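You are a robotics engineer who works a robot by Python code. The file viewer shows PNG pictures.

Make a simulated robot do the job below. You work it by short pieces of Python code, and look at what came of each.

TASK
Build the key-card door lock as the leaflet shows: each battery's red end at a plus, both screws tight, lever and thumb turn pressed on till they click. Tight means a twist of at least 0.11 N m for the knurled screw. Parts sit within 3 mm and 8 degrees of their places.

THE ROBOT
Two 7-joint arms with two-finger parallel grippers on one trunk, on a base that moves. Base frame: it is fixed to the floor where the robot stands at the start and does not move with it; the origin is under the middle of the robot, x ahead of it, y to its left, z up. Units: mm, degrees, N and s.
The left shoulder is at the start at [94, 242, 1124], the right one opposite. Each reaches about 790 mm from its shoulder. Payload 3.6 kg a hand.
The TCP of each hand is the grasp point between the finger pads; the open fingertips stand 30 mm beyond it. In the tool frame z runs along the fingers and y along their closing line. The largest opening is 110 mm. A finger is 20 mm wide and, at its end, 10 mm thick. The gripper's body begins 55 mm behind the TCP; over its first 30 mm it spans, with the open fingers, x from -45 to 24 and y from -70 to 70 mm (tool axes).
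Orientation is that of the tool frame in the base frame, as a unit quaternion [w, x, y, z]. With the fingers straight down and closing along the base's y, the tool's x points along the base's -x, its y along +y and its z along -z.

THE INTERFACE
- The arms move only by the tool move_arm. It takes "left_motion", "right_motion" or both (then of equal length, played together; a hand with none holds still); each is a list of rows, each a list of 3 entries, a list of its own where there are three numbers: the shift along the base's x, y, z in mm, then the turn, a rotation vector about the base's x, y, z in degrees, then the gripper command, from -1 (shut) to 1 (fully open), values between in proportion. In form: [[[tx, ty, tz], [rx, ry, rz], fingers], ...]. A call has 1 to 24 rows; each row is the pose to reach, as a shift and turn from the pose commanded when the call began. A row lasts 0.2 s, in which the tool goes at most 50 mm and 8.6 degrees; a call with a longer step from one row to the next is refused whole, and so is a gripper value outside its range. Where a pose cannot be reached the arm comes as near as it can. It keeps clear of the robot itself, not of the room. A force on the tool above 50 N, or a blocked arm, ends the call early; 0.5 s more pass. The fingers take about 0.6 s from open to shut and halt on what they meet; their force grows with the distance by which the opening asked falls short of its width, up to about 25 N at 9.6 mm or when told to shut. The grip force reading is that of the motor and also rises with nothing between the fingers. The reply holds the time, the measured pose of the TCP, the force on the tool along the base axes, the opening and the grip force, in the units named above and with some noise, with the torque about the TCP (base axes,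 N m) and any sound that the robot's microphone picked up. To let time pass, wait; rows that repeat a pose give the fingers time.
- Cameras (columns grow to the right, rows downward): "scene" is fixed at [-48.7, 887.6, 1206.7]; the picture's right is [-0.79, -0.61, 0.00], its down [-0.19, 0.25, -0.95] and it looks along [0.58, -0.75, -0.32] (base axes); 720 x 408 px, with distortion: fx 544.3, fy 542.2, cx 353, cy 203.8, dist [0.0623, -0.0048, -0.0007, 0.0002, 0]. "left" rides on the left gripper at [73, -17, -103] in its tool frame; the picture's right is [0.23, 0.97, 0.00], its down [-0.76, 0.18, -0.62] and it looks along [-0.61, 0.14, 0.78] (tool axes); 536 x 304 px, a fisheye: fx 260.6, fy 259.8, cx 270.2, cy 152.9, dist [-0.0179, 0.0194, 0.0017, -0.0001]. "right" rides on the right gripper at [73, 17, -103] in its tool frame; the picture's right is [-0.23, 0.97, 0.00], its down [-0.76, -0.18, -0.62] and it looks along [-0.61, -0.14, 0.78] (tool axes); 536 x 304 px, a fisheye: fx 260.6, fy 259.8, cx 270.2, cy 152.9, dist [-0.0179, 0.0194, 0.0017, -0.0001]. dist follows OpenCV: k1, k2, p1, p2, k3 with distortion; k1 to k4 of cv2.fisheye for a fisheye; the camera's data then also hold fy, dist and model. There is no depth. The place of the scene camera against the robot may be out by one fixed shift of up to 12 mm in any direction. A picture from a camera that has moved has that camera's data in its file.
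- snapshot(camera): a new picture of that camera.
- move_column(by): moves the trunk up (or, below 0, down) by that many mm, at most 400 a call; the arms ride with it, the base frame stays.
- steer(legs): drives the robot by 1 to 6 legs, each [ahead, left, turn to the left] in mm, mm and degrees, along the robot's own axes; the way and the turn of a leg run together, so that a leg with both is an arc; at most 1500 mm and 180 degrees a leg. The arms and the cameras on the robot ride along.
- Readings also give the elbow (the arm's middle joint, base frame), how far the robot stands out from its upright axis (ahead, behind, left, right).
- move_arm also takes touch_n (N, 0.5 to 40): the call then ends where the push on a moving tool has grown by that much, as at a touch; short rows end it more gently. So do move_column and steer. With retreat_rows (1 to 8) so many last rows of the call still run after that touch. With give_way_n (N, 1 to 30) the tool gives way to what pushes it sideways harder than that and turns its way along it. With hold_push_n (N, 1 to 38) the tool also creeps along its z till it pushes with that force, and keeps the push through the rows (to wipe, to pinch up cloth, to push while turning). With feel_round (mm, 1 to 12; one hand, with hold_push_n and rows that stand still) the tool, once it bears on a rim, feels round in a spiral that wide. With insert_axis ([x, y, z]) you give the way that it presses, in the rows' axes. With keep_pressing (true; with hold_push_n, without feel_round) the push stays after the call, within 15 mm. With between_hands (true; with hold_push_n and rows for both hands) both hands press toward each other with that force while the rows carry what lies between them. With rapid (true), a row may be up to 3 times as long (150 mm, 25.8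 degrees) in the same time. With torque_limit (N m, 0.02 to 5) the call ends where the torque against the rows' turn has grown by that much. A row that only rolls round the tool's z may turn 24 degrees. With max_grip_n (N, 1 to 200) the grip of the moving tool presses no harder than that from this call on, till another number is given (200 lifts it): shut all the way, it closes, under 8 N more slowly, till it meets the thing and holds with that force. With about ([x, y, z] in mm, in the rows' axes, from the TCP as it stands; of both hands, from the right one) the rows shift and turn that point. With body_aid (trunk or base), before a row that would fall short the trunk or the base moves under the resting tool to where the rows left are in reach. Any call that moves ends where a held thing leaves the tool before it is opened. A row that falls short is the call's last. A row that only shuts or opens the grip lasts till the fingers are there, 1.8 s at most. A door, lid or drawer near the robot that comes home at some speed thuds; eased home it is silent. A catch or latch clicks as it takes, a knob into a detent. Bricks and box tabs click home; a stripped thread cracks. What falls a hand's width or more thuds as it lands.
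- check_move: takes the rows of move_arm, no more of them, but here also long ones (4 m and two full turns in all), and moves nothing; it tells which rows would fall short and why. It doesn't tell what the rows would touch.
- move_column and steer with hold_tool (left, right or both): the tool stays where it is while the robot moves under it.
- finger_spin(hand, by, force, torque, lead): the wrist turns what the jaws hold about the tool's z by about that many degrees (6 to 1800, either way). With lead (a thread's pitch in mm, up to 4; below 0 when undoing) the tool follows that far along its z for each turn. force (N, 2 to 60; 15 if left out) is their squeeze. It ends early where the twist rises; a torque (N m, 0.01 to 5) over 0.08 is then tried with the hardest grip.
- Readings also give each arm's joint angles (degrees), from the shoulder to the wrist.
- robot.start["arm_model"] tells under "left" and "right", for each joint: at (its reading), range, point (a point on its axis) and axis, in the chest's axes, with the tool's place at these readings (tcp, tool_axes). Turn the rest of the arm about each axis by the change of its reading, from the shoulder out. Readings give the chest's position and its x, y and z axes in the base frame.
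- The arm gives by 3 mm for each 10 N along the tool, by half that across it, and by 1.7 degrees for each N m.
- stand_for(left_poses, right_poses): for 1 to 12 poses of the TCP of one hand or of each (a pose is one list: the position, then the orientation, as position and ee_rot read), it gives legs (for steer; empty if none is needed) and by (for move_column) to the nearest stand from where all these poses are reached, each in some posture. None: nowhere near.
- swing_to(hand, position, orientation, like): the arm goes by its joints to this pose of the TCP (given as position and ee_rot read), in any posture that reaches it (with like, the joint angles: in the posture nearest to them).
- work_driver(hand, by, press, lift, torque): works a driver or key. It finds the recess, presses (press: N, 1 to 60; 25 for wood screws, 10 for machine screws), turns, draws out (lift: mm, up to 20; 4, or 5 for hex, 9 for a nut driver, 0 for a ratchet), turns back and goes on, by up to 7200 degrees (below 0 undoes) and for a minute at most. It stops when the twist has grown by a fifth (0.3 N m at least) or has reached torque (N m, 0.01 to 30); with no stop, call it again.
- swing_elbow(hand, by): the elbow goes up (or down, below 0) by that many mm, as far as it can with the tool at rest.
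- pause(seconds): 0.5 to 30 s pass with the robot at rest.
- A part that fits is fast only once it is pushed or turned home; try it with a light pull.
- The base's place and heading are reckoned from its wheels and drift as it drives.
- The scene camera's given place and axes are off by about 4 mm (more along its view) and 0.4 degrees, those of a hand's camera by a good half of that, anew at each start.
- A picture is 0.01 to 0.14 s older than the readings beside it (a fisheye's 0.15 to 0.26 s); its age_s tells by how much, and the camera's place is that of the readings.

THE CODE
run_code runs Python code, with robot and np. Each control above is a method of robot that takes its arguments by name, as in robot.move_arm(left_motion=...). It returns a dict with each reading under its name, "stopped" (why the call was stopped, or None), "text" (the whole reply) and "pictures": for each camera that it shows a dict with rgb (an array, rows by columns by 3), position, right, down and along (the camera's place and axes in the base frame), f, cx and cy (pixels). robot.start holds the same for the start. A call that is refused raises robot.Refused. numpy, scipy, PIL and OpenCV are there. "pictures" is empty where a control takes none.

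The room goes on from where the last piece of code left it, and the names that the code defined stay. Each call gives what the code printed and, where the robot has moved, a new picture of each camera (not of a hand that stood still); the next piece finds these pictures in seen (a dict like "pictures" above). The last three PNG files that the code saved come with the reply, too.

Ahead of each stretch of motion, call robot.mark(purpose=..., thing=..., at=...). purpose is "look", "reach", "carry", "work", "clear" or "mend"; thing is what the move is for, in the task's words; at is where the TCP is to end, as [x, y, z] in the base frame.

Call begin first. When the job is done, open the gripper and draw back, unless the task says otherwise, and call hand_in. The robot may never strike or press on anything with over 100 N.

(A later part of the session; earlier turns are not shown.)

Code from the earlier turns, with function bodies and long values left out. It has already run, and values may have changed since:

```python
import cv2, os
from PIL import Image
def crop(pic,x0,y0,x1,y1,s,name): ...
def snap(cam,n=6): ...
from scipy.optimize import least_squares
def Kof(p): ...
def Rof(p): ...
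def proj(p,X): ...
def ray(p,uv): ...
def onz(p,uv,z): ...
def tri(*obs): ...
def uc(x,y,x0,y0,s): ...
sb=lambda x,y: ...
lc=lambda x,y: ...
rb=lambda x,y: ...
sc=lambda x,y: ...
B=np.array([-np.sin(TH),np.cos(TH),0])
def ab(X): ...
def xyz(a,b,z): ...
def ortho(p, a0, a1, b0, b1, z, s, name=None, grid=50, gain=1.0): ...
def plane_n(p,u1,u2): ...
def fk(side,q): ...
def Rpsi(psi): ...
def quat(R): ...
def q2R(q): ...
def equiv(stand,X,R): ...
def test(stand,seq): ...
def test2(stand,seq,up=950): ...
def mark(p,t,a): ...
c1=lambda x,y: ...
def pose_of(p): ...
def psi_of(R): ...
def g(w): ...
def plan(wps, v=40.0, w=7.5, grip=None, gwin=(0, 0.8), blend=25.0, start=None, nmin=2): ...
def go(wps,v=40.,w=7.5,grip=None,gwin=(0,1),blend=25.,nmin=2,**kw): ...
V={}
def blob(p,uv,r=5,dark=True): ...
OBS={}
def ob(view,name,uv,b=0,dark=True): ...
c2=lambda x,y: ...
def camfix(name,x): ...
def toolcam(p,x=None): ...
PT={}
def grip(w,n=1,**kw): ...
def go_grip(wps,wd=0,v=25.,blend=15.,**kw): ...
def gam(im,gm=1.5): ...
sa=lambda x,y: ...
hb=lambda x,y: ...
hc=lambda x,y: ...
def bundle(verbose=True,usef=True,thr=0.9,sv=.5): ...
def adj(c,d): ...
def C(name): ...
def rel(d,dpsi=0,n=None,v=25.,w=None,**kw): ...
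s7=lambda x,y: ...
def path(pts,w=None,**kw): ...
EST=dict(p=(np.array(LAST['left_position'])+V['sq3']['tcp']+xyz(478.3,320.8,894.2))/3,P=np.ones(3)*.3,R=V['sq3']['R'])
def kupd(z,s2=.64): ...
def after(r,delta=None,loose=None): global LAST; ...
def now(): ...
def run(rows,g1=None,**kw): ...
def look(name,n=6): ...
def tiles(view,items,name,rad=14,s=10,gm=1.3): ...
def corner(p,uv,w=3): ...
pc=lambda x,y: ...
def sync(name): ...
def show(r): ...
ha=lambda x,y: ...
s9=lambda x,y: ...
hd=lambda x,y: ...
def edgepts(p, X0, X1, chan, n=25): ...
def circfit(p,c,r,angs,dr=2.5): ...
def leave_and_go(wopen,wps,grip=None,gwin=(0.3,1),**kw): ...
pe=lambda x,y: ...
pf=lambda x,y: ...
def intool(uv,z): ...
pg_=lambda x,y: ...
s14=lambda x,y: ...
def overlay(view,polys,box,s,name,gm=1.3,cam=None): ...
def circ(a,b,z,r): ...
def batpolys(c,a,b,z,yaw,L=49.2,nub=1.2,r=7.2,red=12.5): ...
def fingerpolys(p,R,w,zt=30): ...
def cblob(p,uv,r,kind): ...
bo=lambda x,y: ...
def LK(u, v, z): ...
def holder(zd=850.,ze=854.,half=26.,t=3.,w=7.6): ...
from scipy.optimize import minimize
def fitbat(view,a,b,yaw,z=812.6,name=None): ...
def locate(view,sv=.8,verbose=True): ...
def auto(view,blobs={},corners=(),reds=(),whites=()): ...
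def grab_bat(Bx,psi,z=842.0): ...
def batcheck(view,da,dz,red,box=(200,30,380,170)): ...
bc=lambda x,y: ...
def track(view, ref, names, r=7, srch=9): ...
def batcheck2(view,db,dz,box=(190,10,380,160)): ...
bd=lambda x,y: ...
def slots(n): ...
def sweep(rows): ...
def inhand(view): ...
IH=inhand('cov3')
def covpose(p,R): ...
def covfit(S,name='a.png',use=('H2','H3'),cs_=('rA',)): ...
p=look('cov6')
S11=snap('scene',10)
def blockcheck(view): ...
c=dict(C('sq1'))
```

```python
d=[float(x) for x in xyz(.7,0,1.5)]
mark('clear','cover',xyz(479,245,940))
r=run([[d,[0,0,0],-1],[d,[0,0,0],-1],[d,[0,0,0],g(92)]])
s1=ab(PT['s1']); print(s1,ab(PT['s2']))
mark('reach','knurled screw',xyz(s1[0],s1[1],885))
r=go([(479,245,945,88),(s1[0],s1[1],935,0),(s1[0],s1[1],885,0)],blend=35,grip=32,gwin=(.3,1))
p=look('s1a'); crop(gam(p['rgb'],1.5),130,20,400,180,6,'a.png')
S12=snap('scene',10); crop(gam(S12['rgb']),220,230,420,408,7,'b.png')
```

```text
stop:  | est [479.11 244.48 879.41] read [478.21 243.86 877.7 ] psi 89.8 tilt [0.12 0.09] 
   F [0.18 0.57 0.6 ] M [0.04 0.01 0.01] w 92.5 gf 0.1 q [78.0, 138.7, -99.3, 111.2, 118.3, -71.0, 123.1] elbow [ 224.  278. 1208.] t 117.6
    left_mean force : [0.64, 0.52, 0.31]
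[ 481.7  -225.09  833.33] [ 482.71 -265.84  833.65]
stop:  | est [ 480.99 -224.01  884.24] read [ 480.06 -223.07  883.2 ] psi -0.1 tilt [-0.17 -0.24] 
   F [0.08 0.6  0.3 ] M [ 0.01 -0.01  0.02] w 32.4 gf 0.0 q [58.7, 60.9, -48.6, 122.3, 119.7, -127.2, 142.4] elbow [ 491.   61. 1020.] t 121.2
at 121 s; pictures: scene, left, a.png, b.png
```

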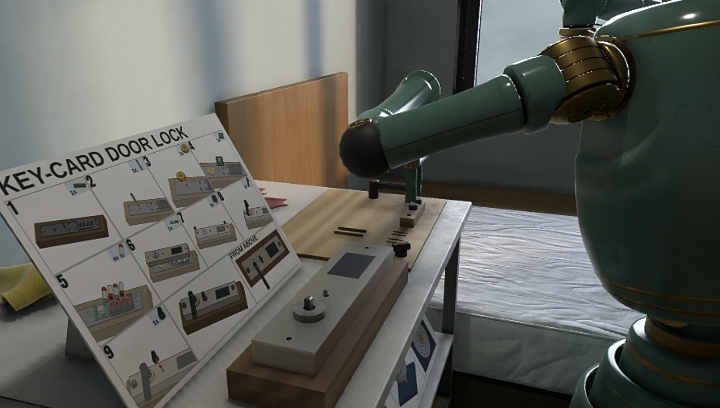

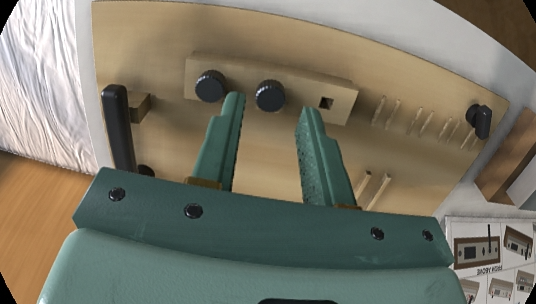

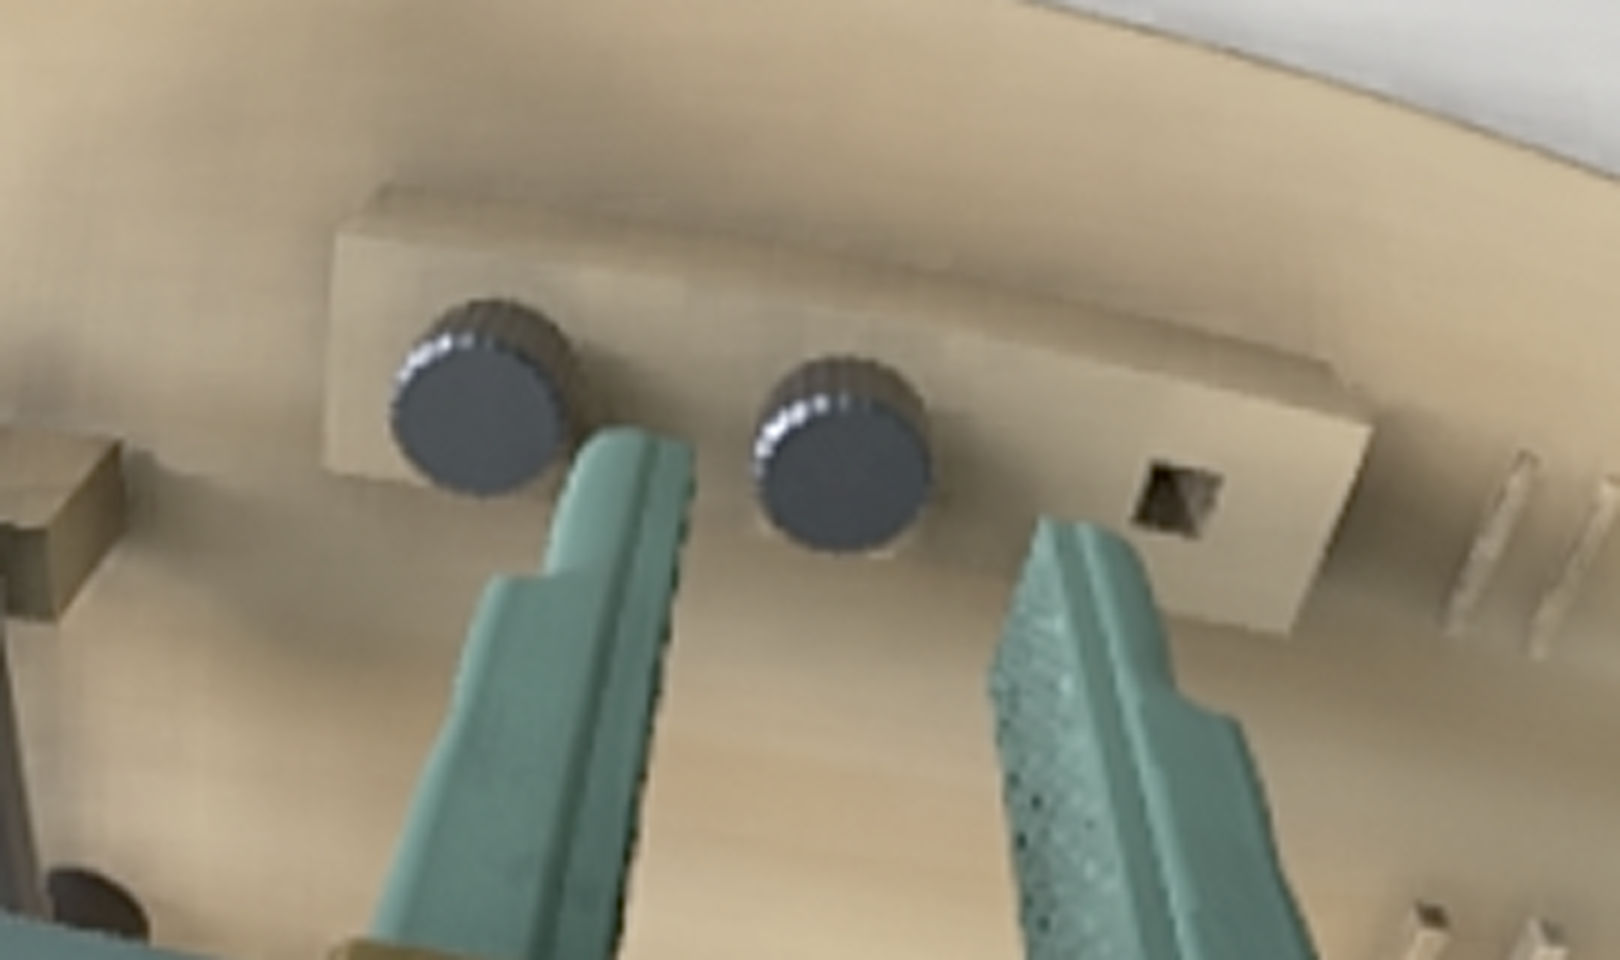

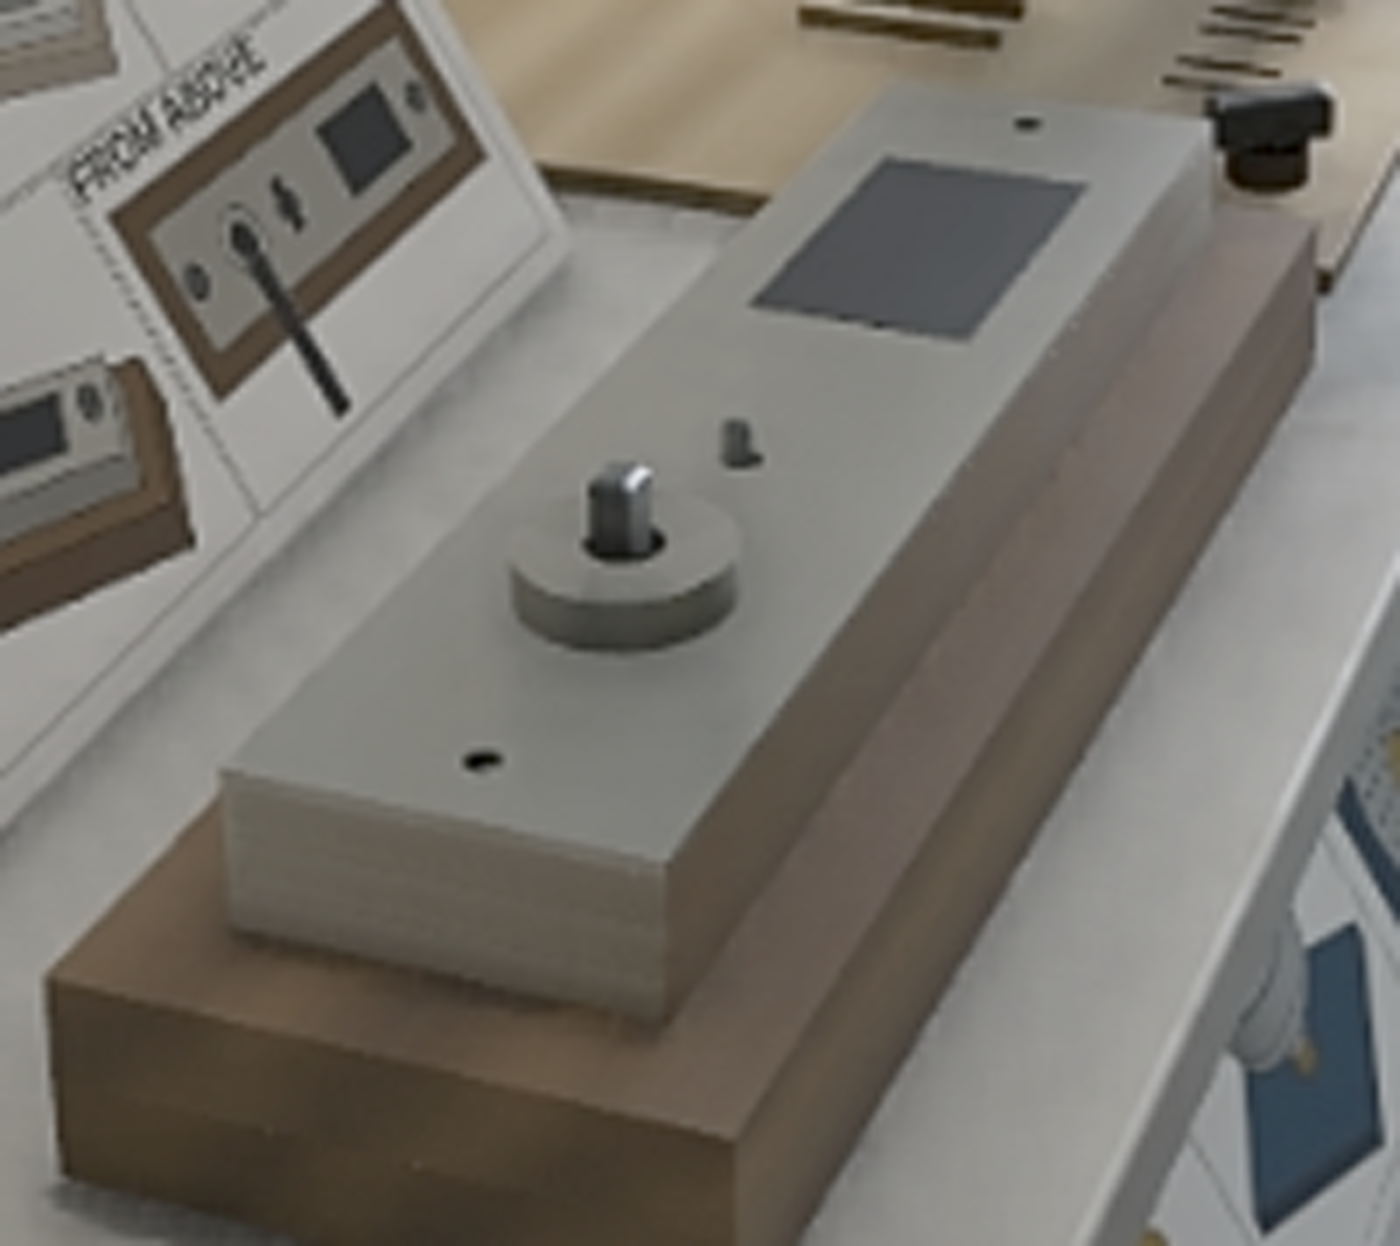

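```python
sg_=lambda x,y:uc(x,y,130,20,6)
ob('s1a','hNL',sg_(1373,428));ob('s1a','hFL',sg_(1289,635));ob('s1a','s1',sg_(843,475));ob('s1a','s2',sg_(480,417))
locate('s1a',sv=1.5)
def cylpolys(a,b,z0,z1,r): return [circ(a,b,z0,r),circ(a,b,z1,r)]
def fitcyl(view,a,b,z0,z1,r,thr=None,cam=None,fit_r=True):
    p=V[view] if isinstance(view,str) else view; c=cam or C(view); im=p['rgb'].astype(np.float32)
    pr=lambda x:np.vstack([proj(c,[xyz(*q) for q in pl]) for pl in cylpolys(x[0],x[1],z0,z1,x[2] if fit_r else r)])
    uv=pr((a,b,r)); x0,y0=np.maximum(0,uv.min(0).astype(int)-8); x1,y1=uv.max(0).astype(int)+9; s=8
    sub=cv2.resize(im[y0:y1,x0:x1],None,fx=s,fy=s,interpolation=cv2.INTER_CUBIC)
    gx=cv2.Sobel(sub,cv2.CV_32F,1,0,ksize=5);gy=cv2.Sobel(sub,cv2.CV_32F,0,1,ksize=5); G=np.sqrt(np.sqrt((gx**2+gy**2).sum(2))); G=cv2.GaussianBlur(G,(0,0),3)
    def f(x):
        u=(pr(x)-[x0,y0]+.5)*s-.5; h=cv2.convexHull(np.float32(u))[:,0]
        return -cv2.remap(G,h[None,:,0],h[None,:,1],cv2.INTER_LINEAR).mean()
    best=None
    for d in ((0,0),(1,0),(-1,0),(0,1),(0,-1)):
        q=np.array([a+d[0],b+d[1],r],float); t=minimize(f,q,method='Nelder-Mead',options=dict(initial_simplex=np.vstack([q,q+np.diag([.6,.6,.3])]),xatol=.02,fatol=.01))
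        if best is None or t.fun<best.fun: best=t
    return best.x
for v in ('s1a','sp2','b4a'):
    print(v,fitcyl(v,481.7,-225.1,824.8,833.3,10))
f1=fitcyl('s1a',481.7,-225.1,824.8,833.3,10);f2=fitcyl('s1a',482.7,-265.8,824.8,833.3,10);print(f2)
overlay('s1a',cylpolys(*f1[:2],824.8,833.3,f1[2])+cylpolys(*f2[:2],824.8,833.3,f2[2]),(185,55,305,125),12,'a.png',gm=1.7)
for n,m in (((288.4,338.1),'postL'),((366.3,247.1),'postR')): print(m,ab(onz(C('S'),blob(S12,n,5),PT[m][2]+3.1)-PT[m]))
```

```text
locate [-0.74 -1.    3.11] [ 0.   -0.   -0.01] {'hNL': [-0.0, 0.1], 'hFL': [0.3, 0.1], 's1': [0.0, -0.0], 's2': [-0.3, -0.1]}
sync [ 480.26 -225.01  887.35]
s1a [ 481.29 -225.2    10.24]
sp2 [ 481.49 -225.16   10.33]
b4a [ 481.65 -224.13   10.18]
[ 482.64 -265.58   10.45]
postL [-0.54 -0.25  3.1 ]
postR [-0.64 -0.24  3.1 ]
at 121 s; pictures: a.png
```

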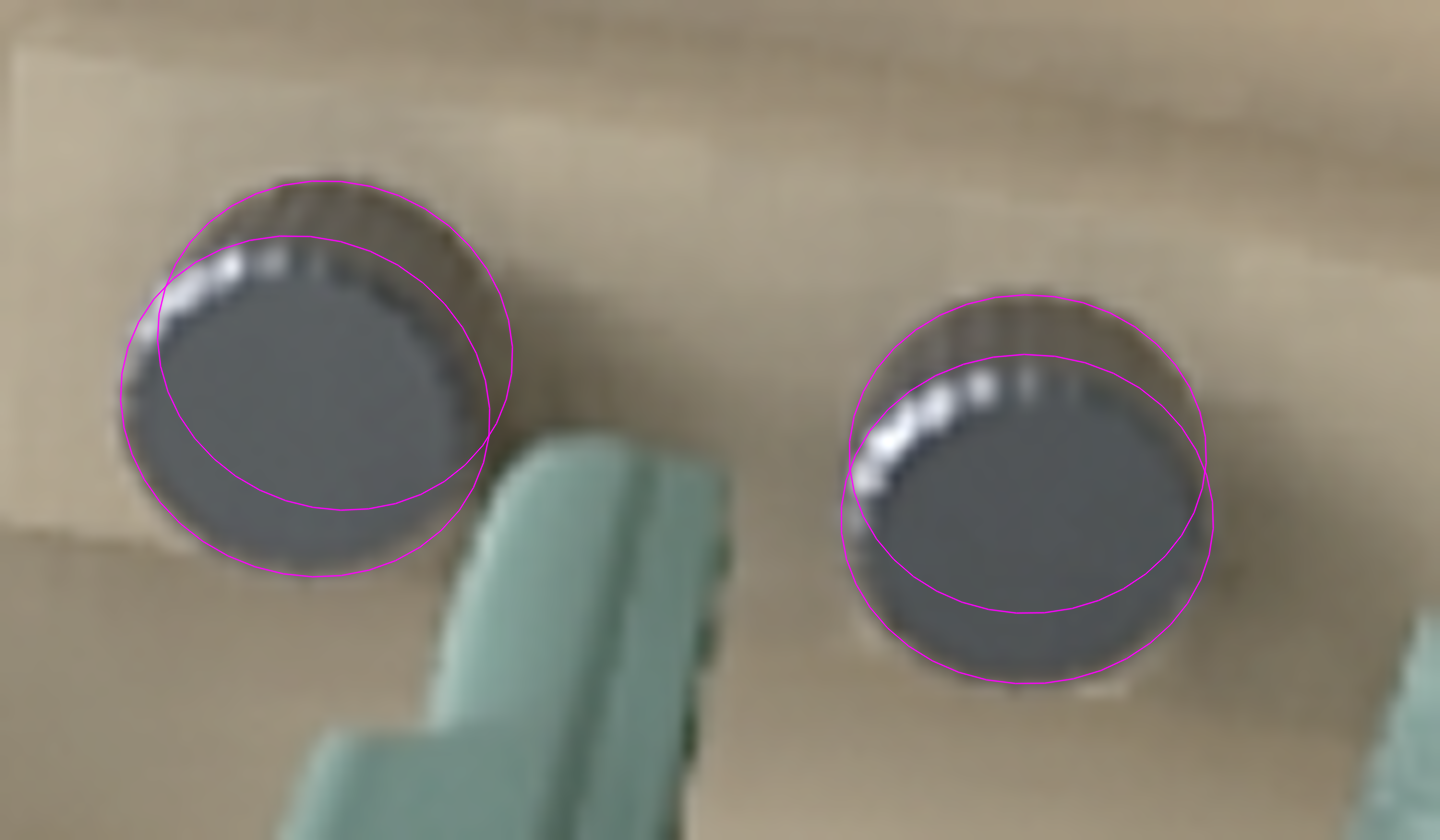

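```python
def rest(t=.5): return after(robot.pause(seconds=t),None,[1,1,4])
rest(); p=look('s1b'); track('s1b','s1a',['hNL','hFL','s1','s2'],r=14); locate('s1b',sv=1.5)
print(fitcyl('s1b',481.7,-225.1,824.3,833.8,10))
```

```text
stop:  | est [ 480.29 -223.03  883.76] read [ 480.12 -222.56  883.5 ] psi -0.0 tilt [-0.09 -0.27] 
   F [-0.51  0.05  0.8 ] M [-0.01  0.    0.  ] w 32.4 gf 0.0 q [58.7, 61.0, -48.6, 122.4, 119.6, -127.1, 142.4] elbow [ 488.   61. 1023.] t 121.7
    left_mean force : [-0.07, -0.18, 0.12]
locate [-0.33 -1.21  0.23] [ 0.   -0.   -0.02] {'hNL': [-0.1, 0.1], 'hFL': [-0.0, 0.3], 's1': [0.1, -0.2], 's2': [-0.1, -0.3]}
sync [ 479.96 -224.23  883.99]
[ 481.37 -225.1    10.09]
at 122 s; pictures: scene
```

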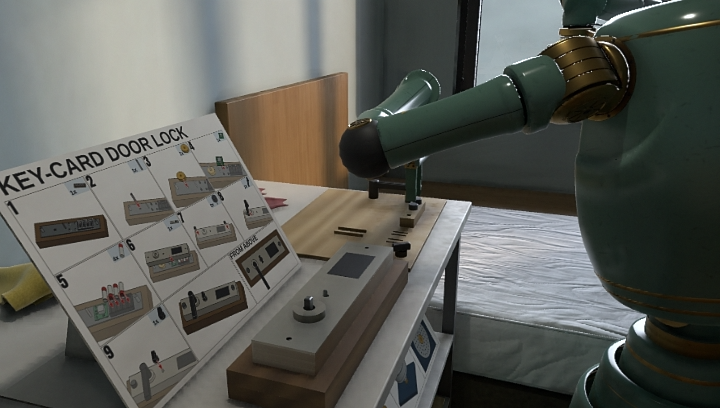

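```python
mark('reach','knurled screw',xyz(481.5,-225.1,858))
r=go_grip([(481.5,-225.1,870,0),(481.5,-225.1,858.2,0)],v=14,blend=5)
assert 17<r['left_grip_width']<21
look('s1c',4); print(fitcyl('s1c',481.7,-225.1,824.3,833.8,10))
pr=ab(PT['postR'])
mark('carry','knurled screw',xyz(pr[0],pr[1],928))
t=ab(EST['p'])
r=go([(t[0],t[1],950,0),(pr[0]-.2,pr[1],952,0),(pr[0]-.2,pr[1],928,0)],blend=40)
rest(); p=look('s1d'); crop(gam(p['rgb'],1.5),130,0,480,200,4.5,'a.png')
S13=snap('scene',10); crop(gam(S13['rgb'],1.7),335,200,405,265,16,'b.png')
```

```text
stop:  | est [ 481.6  -225.58  858.52] read [ 482.37 -224.73  859.  ] psi -0.1 tilt [0.07 0.25] 
   F [ 0.3  -1.04  1.9 ] M [-0.04  0.01 -0.01] w 18.5 gf 24.6 q [55.3, 59.3, -49.0, 120.5, 114.1, -124.9, 139.9] elbow [ 482.   59. 1006.] t 123.4
[ 482.99 -224.47   10.29]
stop:  | est [477.85  96.28 924.69] read [478.59  96.6  924.6 ] psi -0.1 tilt [-0.33  0.21] 
   F [-0.33  0.63 -0.3 ] M [-0.04  0.   -0.01] w 18.4 gf 25.2 q [73.0, 132.0, -80.5, 131.6, 119.6, -81.2, 68.0] elbow [ 270.  266. 1219.] t 126.2
stop:  | est [478.71  95.8  925.13] read [478.43  96.44 925.1 ] psi -0.0 tilt [-0.24  0.2 ] 
   F [-0.54 -0.04  0.1 ] M [-0.    0.02  0.  ] w 18.4 gf 25.3 q [73.0, 132.0, -80.4, 131.6, 119.6, -81.2, 68.1] elbow [ 270.  266. 1219.] t 126.7
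    left_mean force : [0.32, -0.01, -0.18]
at 127 s; pictures: scene, left, a.png, b.png
```

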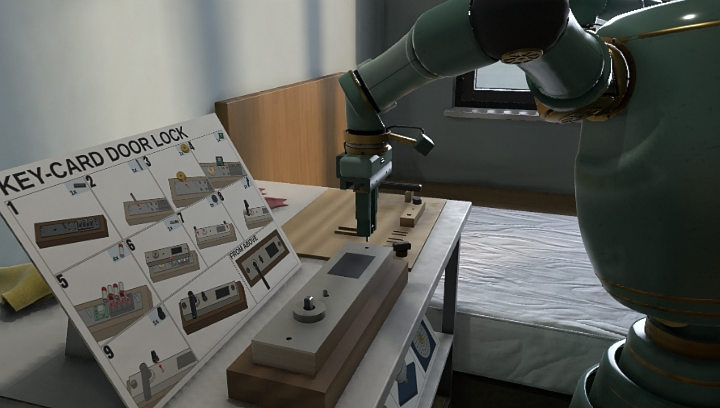

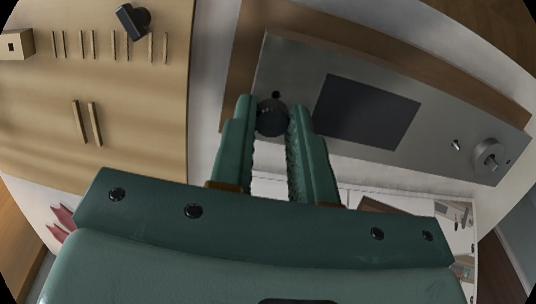

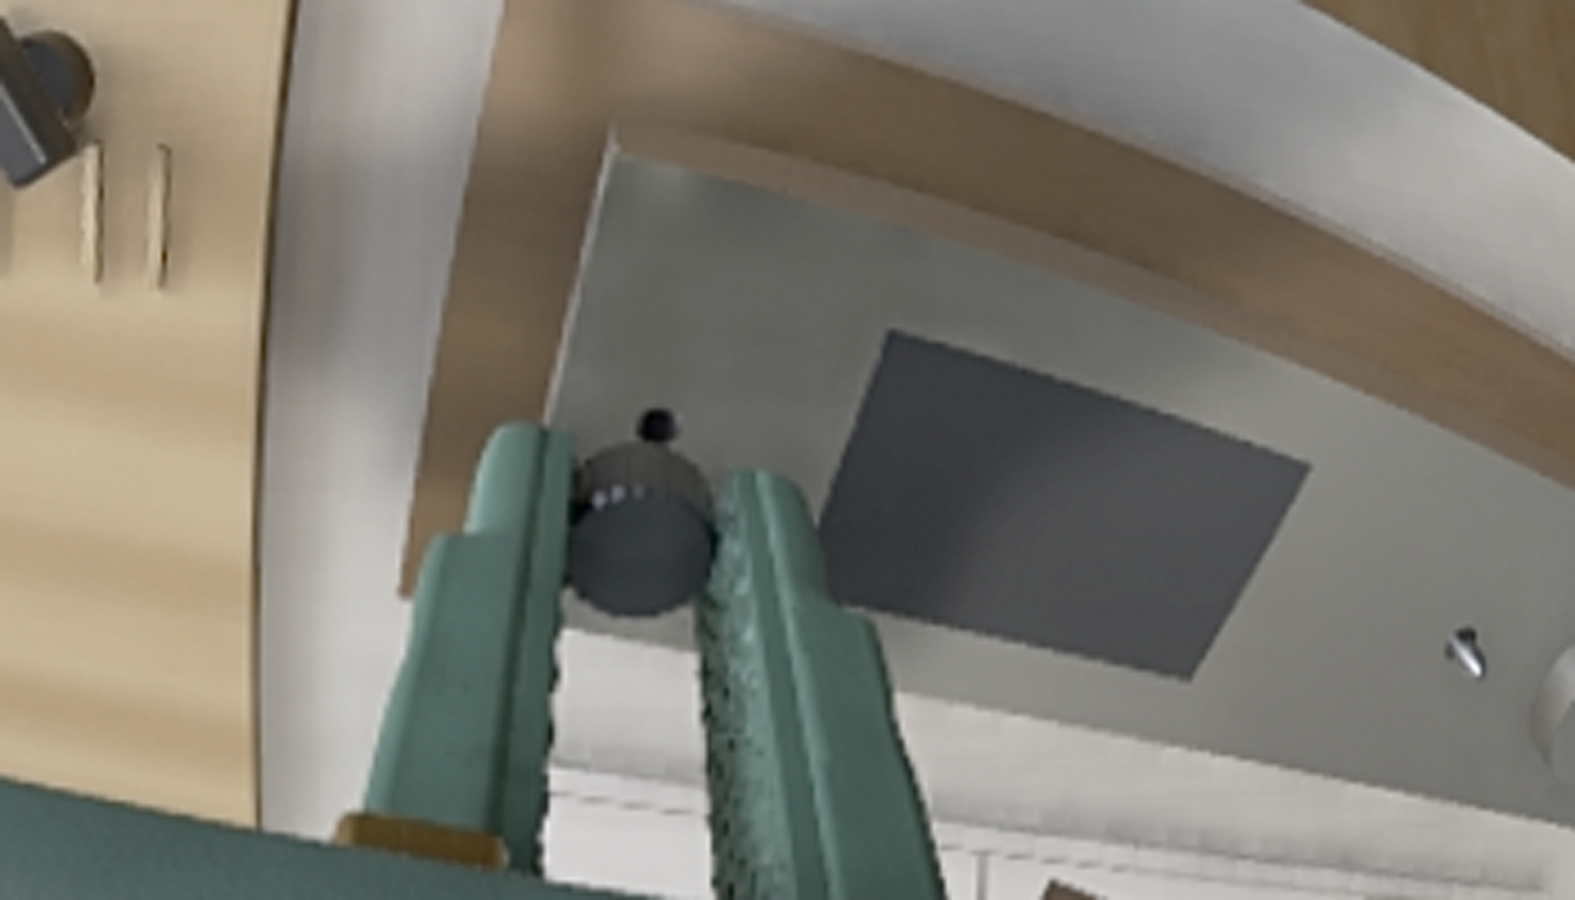

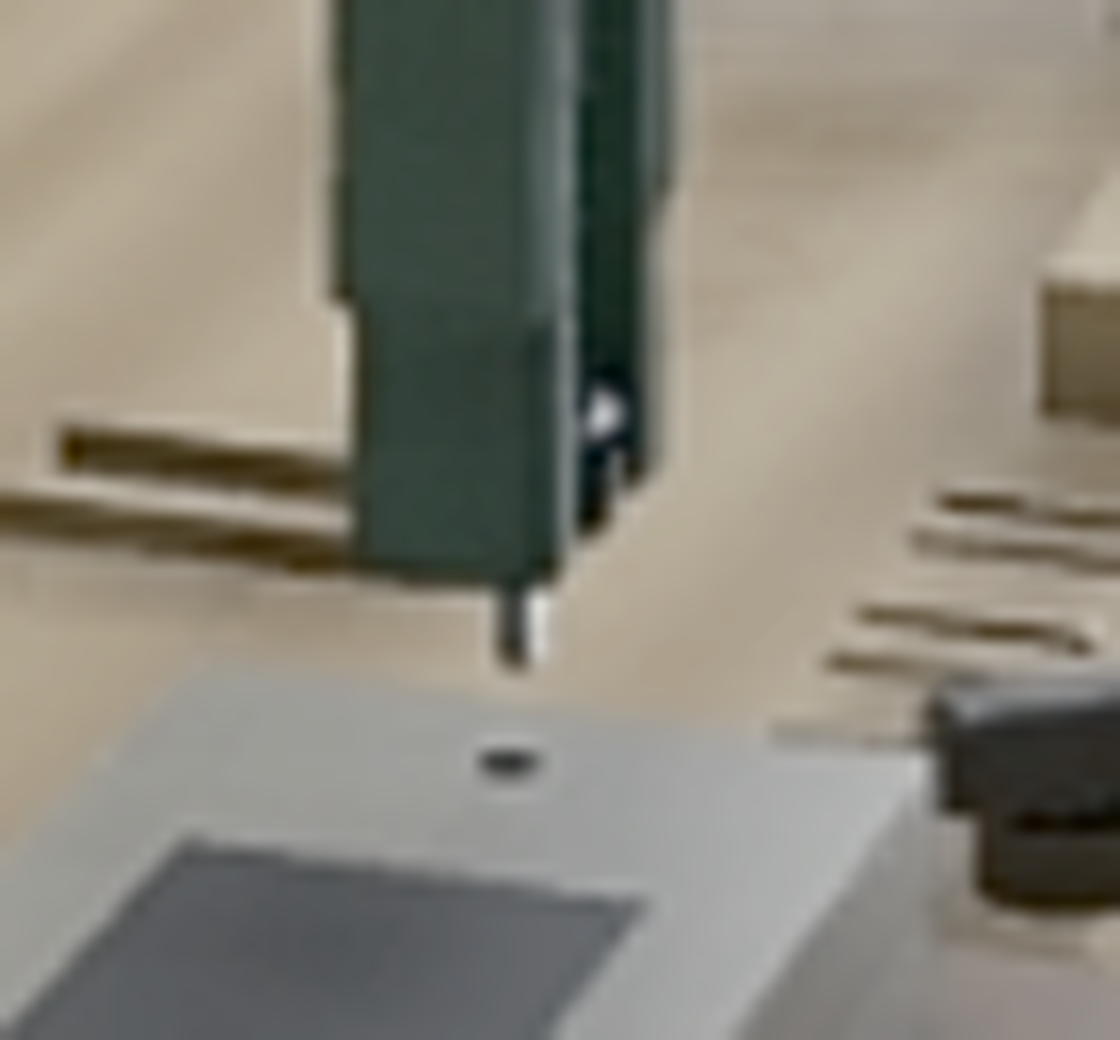

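```python
sh=lambda x,y:uc(x,y,130,0,4.5); s16=lambda x,y:uc(x,y,335,200,16); s7b=lambda x,y:uc(x,y,220,230,7)
for n,q in dict(K1=(0,0),K3=(0,275.1),kA=(24,107.7),kB=(-24,107.7),kC=(24,27.9),kD=(-24,27.9)).items(): PT[n]=xyz(*LK(q[0]-.6,q[1]-.25,868.4+q[1]*.0019))
p=V['s1d']
ob('s1d','K1',sh(657,425),7);ob('s1d','kD',corner(p,sh(890,328)));ob('s1d','kB',corner(p,sh(1311,466)));ob('s1d','kA',corner(p,sh(1190,682)));ob('s1d','hNL',corner(p,(24,33)))
ob('S','K1',blob(S12,(366.3,247.1),5));ob('S','K3',blob(S12,(288.4,338.1),5))
for n,q in dict(kA=(748,304),kB=(968,341),kC=(881,157),kD=(1089,184)).items(): ob('S',n,corner(S12,s7b(*q),2))
ob('s1d','K3',(508,161),3); OBS.pop(('s1d','hNL'))
tiles('s1d',[(n,uv) for (v,n),uv in OBS.items() if v=='s1d'],'c.png')
locate('s1d',sv=1.5)
t=ab(EST['p']); c=C('s1d')
print('hole',ab(tri((c,OBS[('s1d','K1')]),(C('S'),OBS[('S','K1')]))[0]),ab(PT['K1']),ab(PT['postR']))
for dz in (32.9,33.9,34.9): print(dz,fitcyl('s1d',t[0]+1,t[1],t[2]-dz,t[2]-dz+9.5,10.1))
d=ray(C('S'),s16(522,668)); cp=C('S')['position']; print('tip',ab(cp+d*(t[1]+.3-cp@B)/(d@B)))
f=fitcyl('s1d',t[0]+1,t[1],t[2]-33.9,t[2]-24.4,10.1)
overlay('s1d',cylpolys(f[0],f[1],t[2]-33.9,t[2]-24.4,f[2])+[circ(*ab(PT['postR']),2.5),circ(*ab(PT['K1']),3.1)],(240,80,310,145),16,'a.png',gm=2)
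```

```text
locate [ 0.15  1.36 -0.5 ] [ 0.03  0.01 -0.02] {'K1': [0.6, -0.5], 'kD': [-0.4, 0.1], 'kB': [-0.1, 0.2], 'kA': [0.1, 0.1], 'K3': [0.1, 0.2]}
sync [478.86  97.16 924.63]
hole [477.95 100.6  868.22] [477.68 100.9  868.4 ] [478.28 101.15 865.17]
32.9 [479.33  97.84  10.23]
33.9 [479.91  97.99  10.34]
34.9 [480.5   98.14  10.43]
tip [477.28  97.46 877.33]
at 127 s; pictures: c.png, a.png
```

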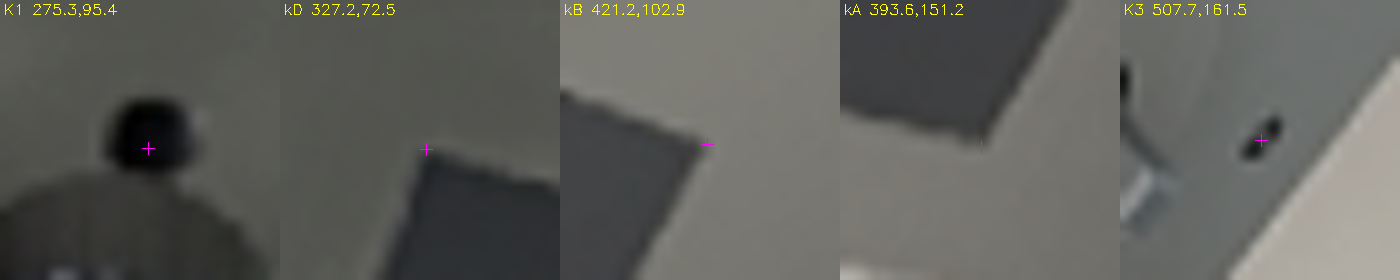

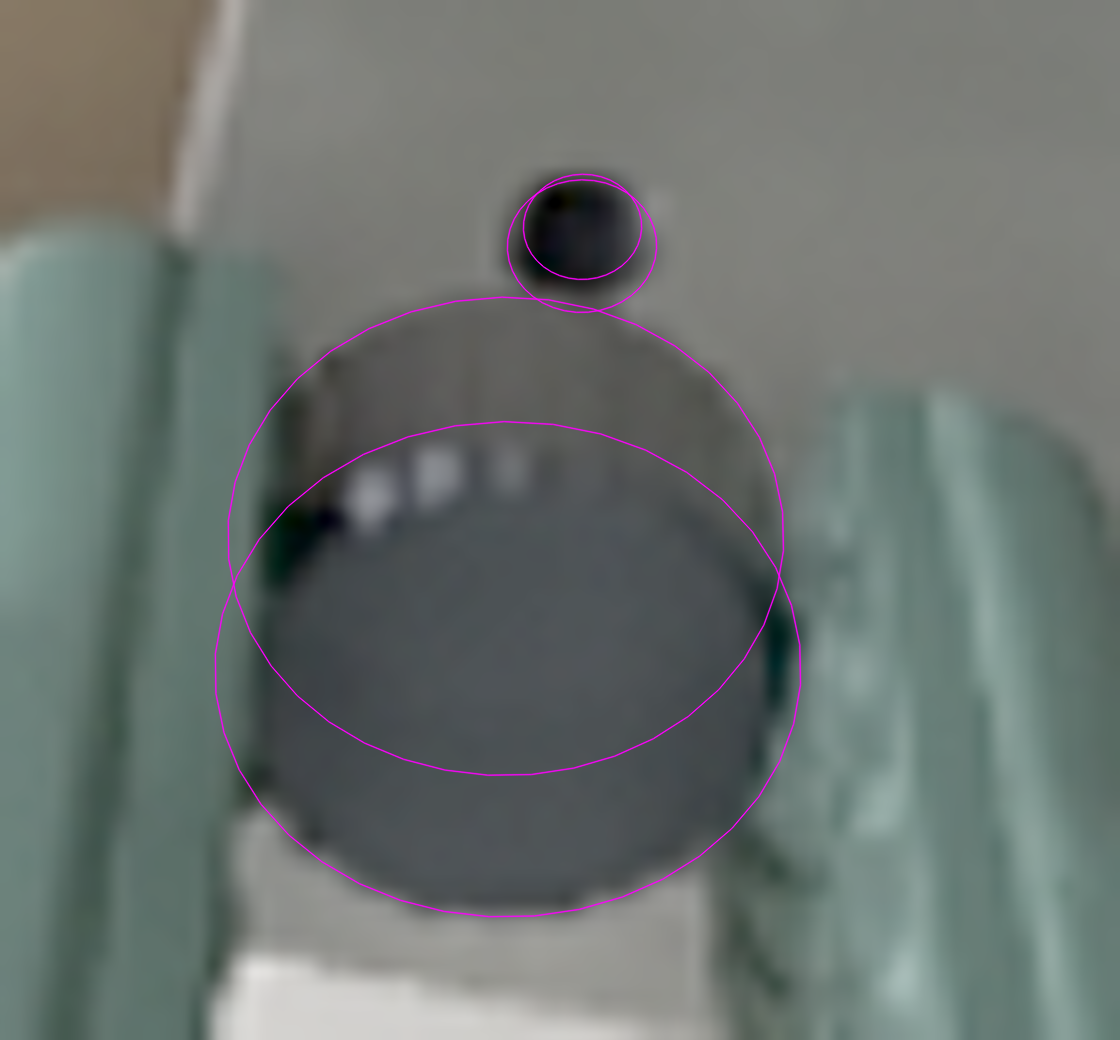

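```python
ob('s1d','K1',uc(577,236,240,80,16)); locate('s1d',sv=1.5); t=ab(EST['p'])
def shank(a,b,z0,z1,r=2.4): return [circ(a,b,z0,r),circ(a,b,z1,r)]
overlay(S13,fingerpolys(*now(),19.5,31.7)+shank(t[0],t[1]+.3,877.6,t[2]-33.9)+cylpolys(t[0],t[1]+.3,t[2]-33.9,t[2]-24.4,10)+[circ(*ab(PT['K1']),3)],(350,215,385,255),30,'a.png',cam=C('S'),gm=2.0)
print(S13['rgb'][236:243,363:372].mean(2).round())
for v in ('s1c','s1d'): 
    crop(gam(V[v]['rgb'],2),240,85,310,145,10,v+'.png')
Image.fromarray(np.hstack([np.array(Image.open(v+'.png')) for v in ('s1c','s1d')])).save('b.png'); os.remove('s1c.png');os.remove('s1d.png')
```

```text
locate [ 0.33  1.33 -0.31] [ 0.01 -0.    0.01] {'K1': [0.4, 0.3], 'kD': [-0.3, -0.2], 'kB': [-0.1, -0.0], 'kA': [0.1, -0.1], 'K3': [0.1, 0.1]}
sync [479.04  97.13 924.83]
[[ 32.  30.  30.  15.  11.  39.  59. 132. 132.]
 [119. 117. 110.  36.  33. 161. 143. 131. 129.]
 [113. 117. 124.  38.  37. 175. 141. 126. 126.]
 [115. 119. 120.  34.  34. 160. 135. 123. 124.]
 [117. 121. 120.  31.  27. 159. 139. 123. 122.]
 [122. 125. 131.  68.  48. 123. 128. 121. 122.]
 [124. 126. 131. 126. 117. 124. 124. 122. 120.]]
at 127 s; pictures: a.png, b.png
```

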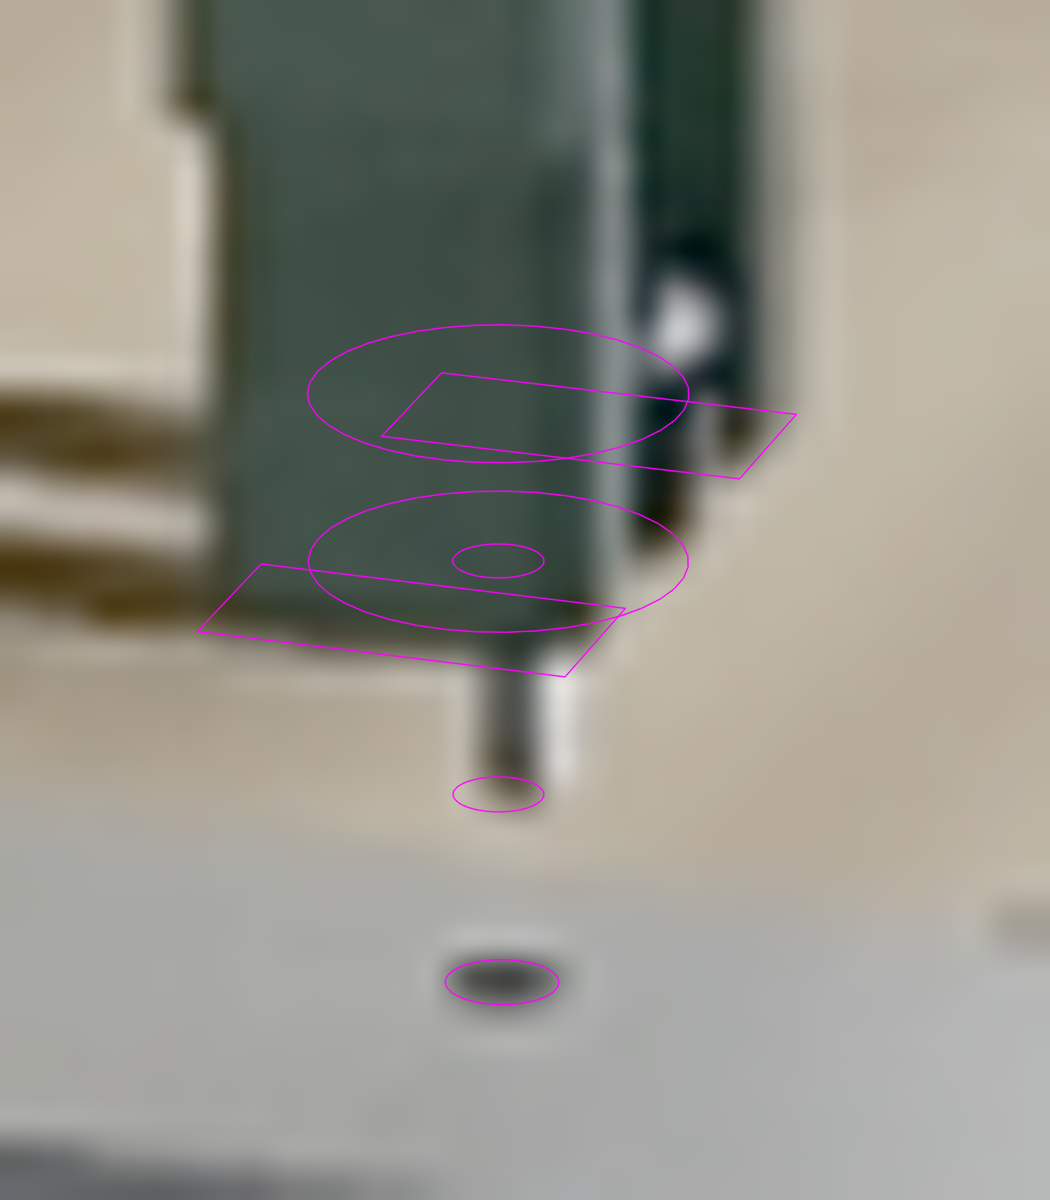

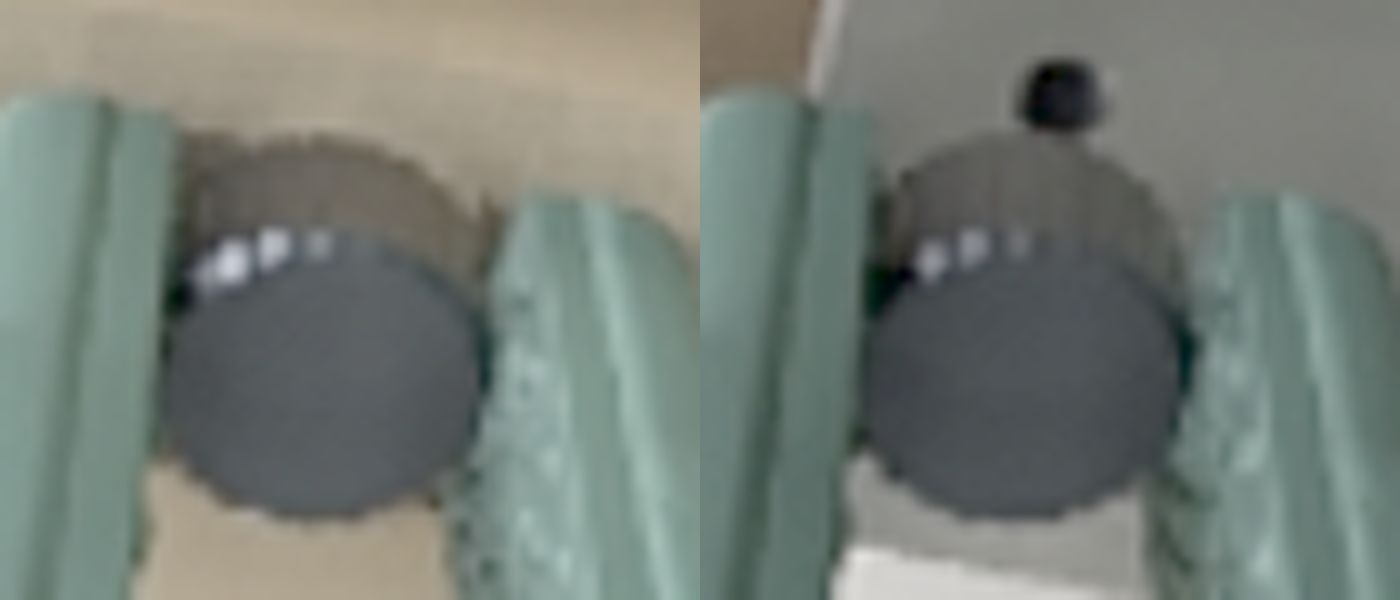

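```python
mark('carry','knurled screw',xyz(478.8,100.7,910))
r=path([(-.1,2,-2),(-.1,3.5,-4)]+[(-.1,3.5,-4-2*i) for i in range(1,10)],touch_n=3)
p=look('s1e'); track('s1e','s1d',['kD','kB','kA']); locate('s1e',sv=1.5)
crop(gam(p['rgb'],2),220,70,340,150,10,'a.png')
S13=snap('scene',10); overlay(S13,[circ(*ab(PT['K1']),3)],(350,220,385,260),26,'b.png',cam=C('S'),gm=2.0)
```

```text
stop: stopped in row 8 (left hand): the force on the tool changed by as much as was asked; the commanded pose now li | est [480.23 104.59 916.29] read [479.97 105.71 916.1 ] psi -0.1 tilt [-0.24  0.15] 
   F [-0.41 -0.29  0.5 ] M [-0.02  0.05  0.01] w 18.4 gf 25.2 q [74.5, 132.0, -83.2, 130.6, 118.0, -80.5, 66.5] elbow [ 266.  269. 1212.] t 128.8
locate [-0.3  -0.14 -0.11] [-0.  0.  0.] {'kD': [-0.1, -0.0], 'kB': [-0.0, 0.1], 'kA': [0.2, -0.1]}
sync [479.93 104.45 916.18]
at 129 s; pictures: scene, left, a.png, b.png
```

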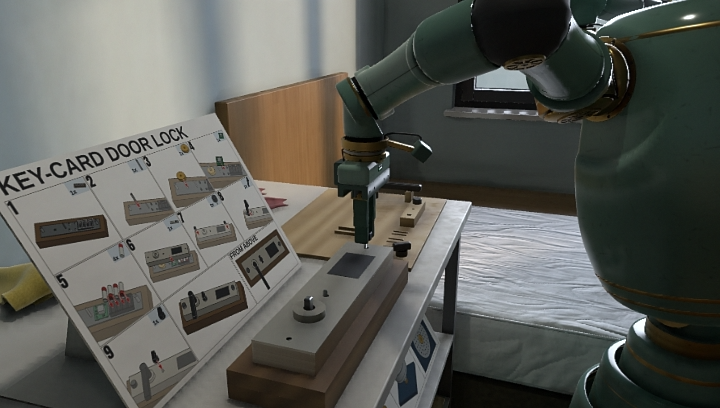

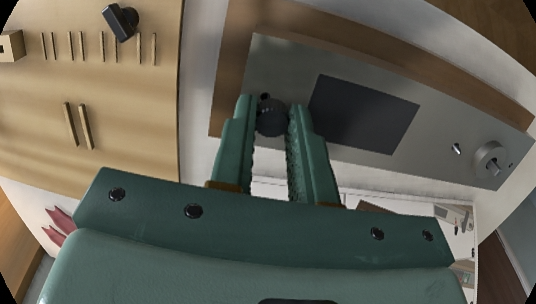

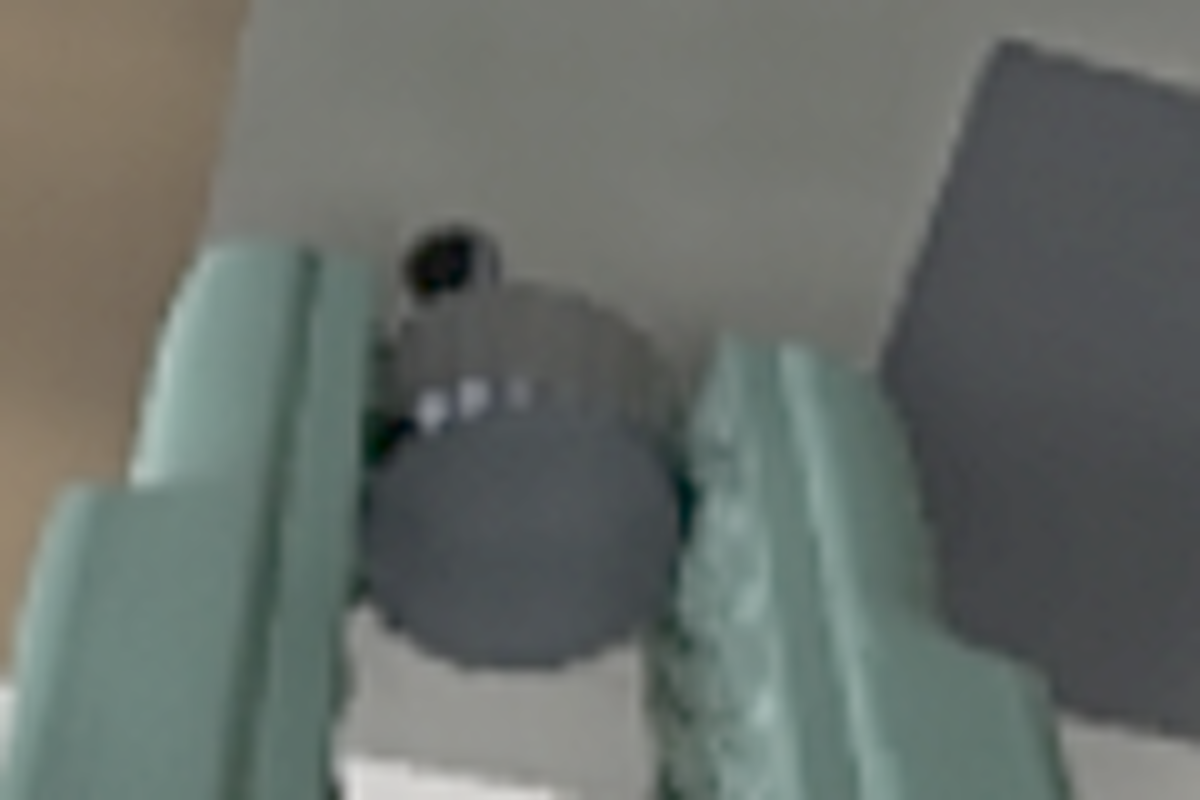

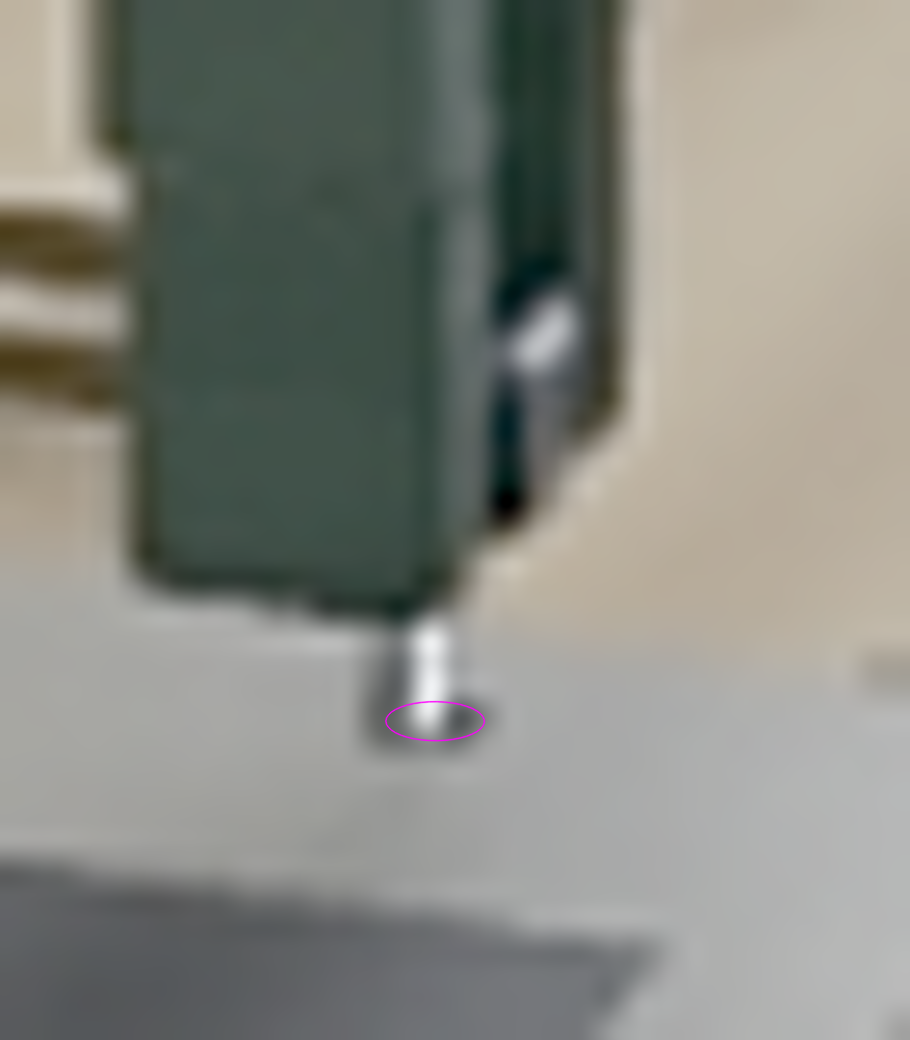

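```python
mark('mend','knurled screw',xyz(478.9,100.8,912))
r=path([(-.5,-1.8,1),(-1.0,-3.7,1),(-1.0,-3.7,.5)]+[(-1.0,-3.7,-1.5*i) for i in range(1,10)],touch_n=3)
p=look('s1f'); track('s1f','s1d',['kD','kB','kA']); locate('s1f',sv=1.5)
crop(gam(p['rgb'],2),220,70,340,150,10,'a.png')
S13=snap('scene',10); overlay(S13,[circ(*ab(PT['K1']),3)],(350,220,385,260),26,'b.png',cam=C('S'),gm=2.0)
```

```text
stop: stopped in row 8 (left hand): the force on the tool changed by as much as was asked; the commanded pose now li | est [478.32 101.23 913.02] read [477.36 101.7  912.6 ] psi -0.0 tilt [-0.23  0.19] 
   F [-0.2   0.38  1.1 ] M [-0.    0.02 -0.02] w 18.4 gf 24.7 q [74.2, 131.7, -83.6, 131.2, 117.0, -79.7, 67.1] elbow [ 269.  269. 1214.] t 130.9
locate [-0.46  0.05 -0.09] [-0.    0.    0.01] {'kD': [-0.1, 0.1], 'kB': [0.1, 0.0], 'kA': [0.1, -0.1]}
sync [477.86 101.27 912.93]
at 131 s; pictures: scene, left, a.png, b.png
```

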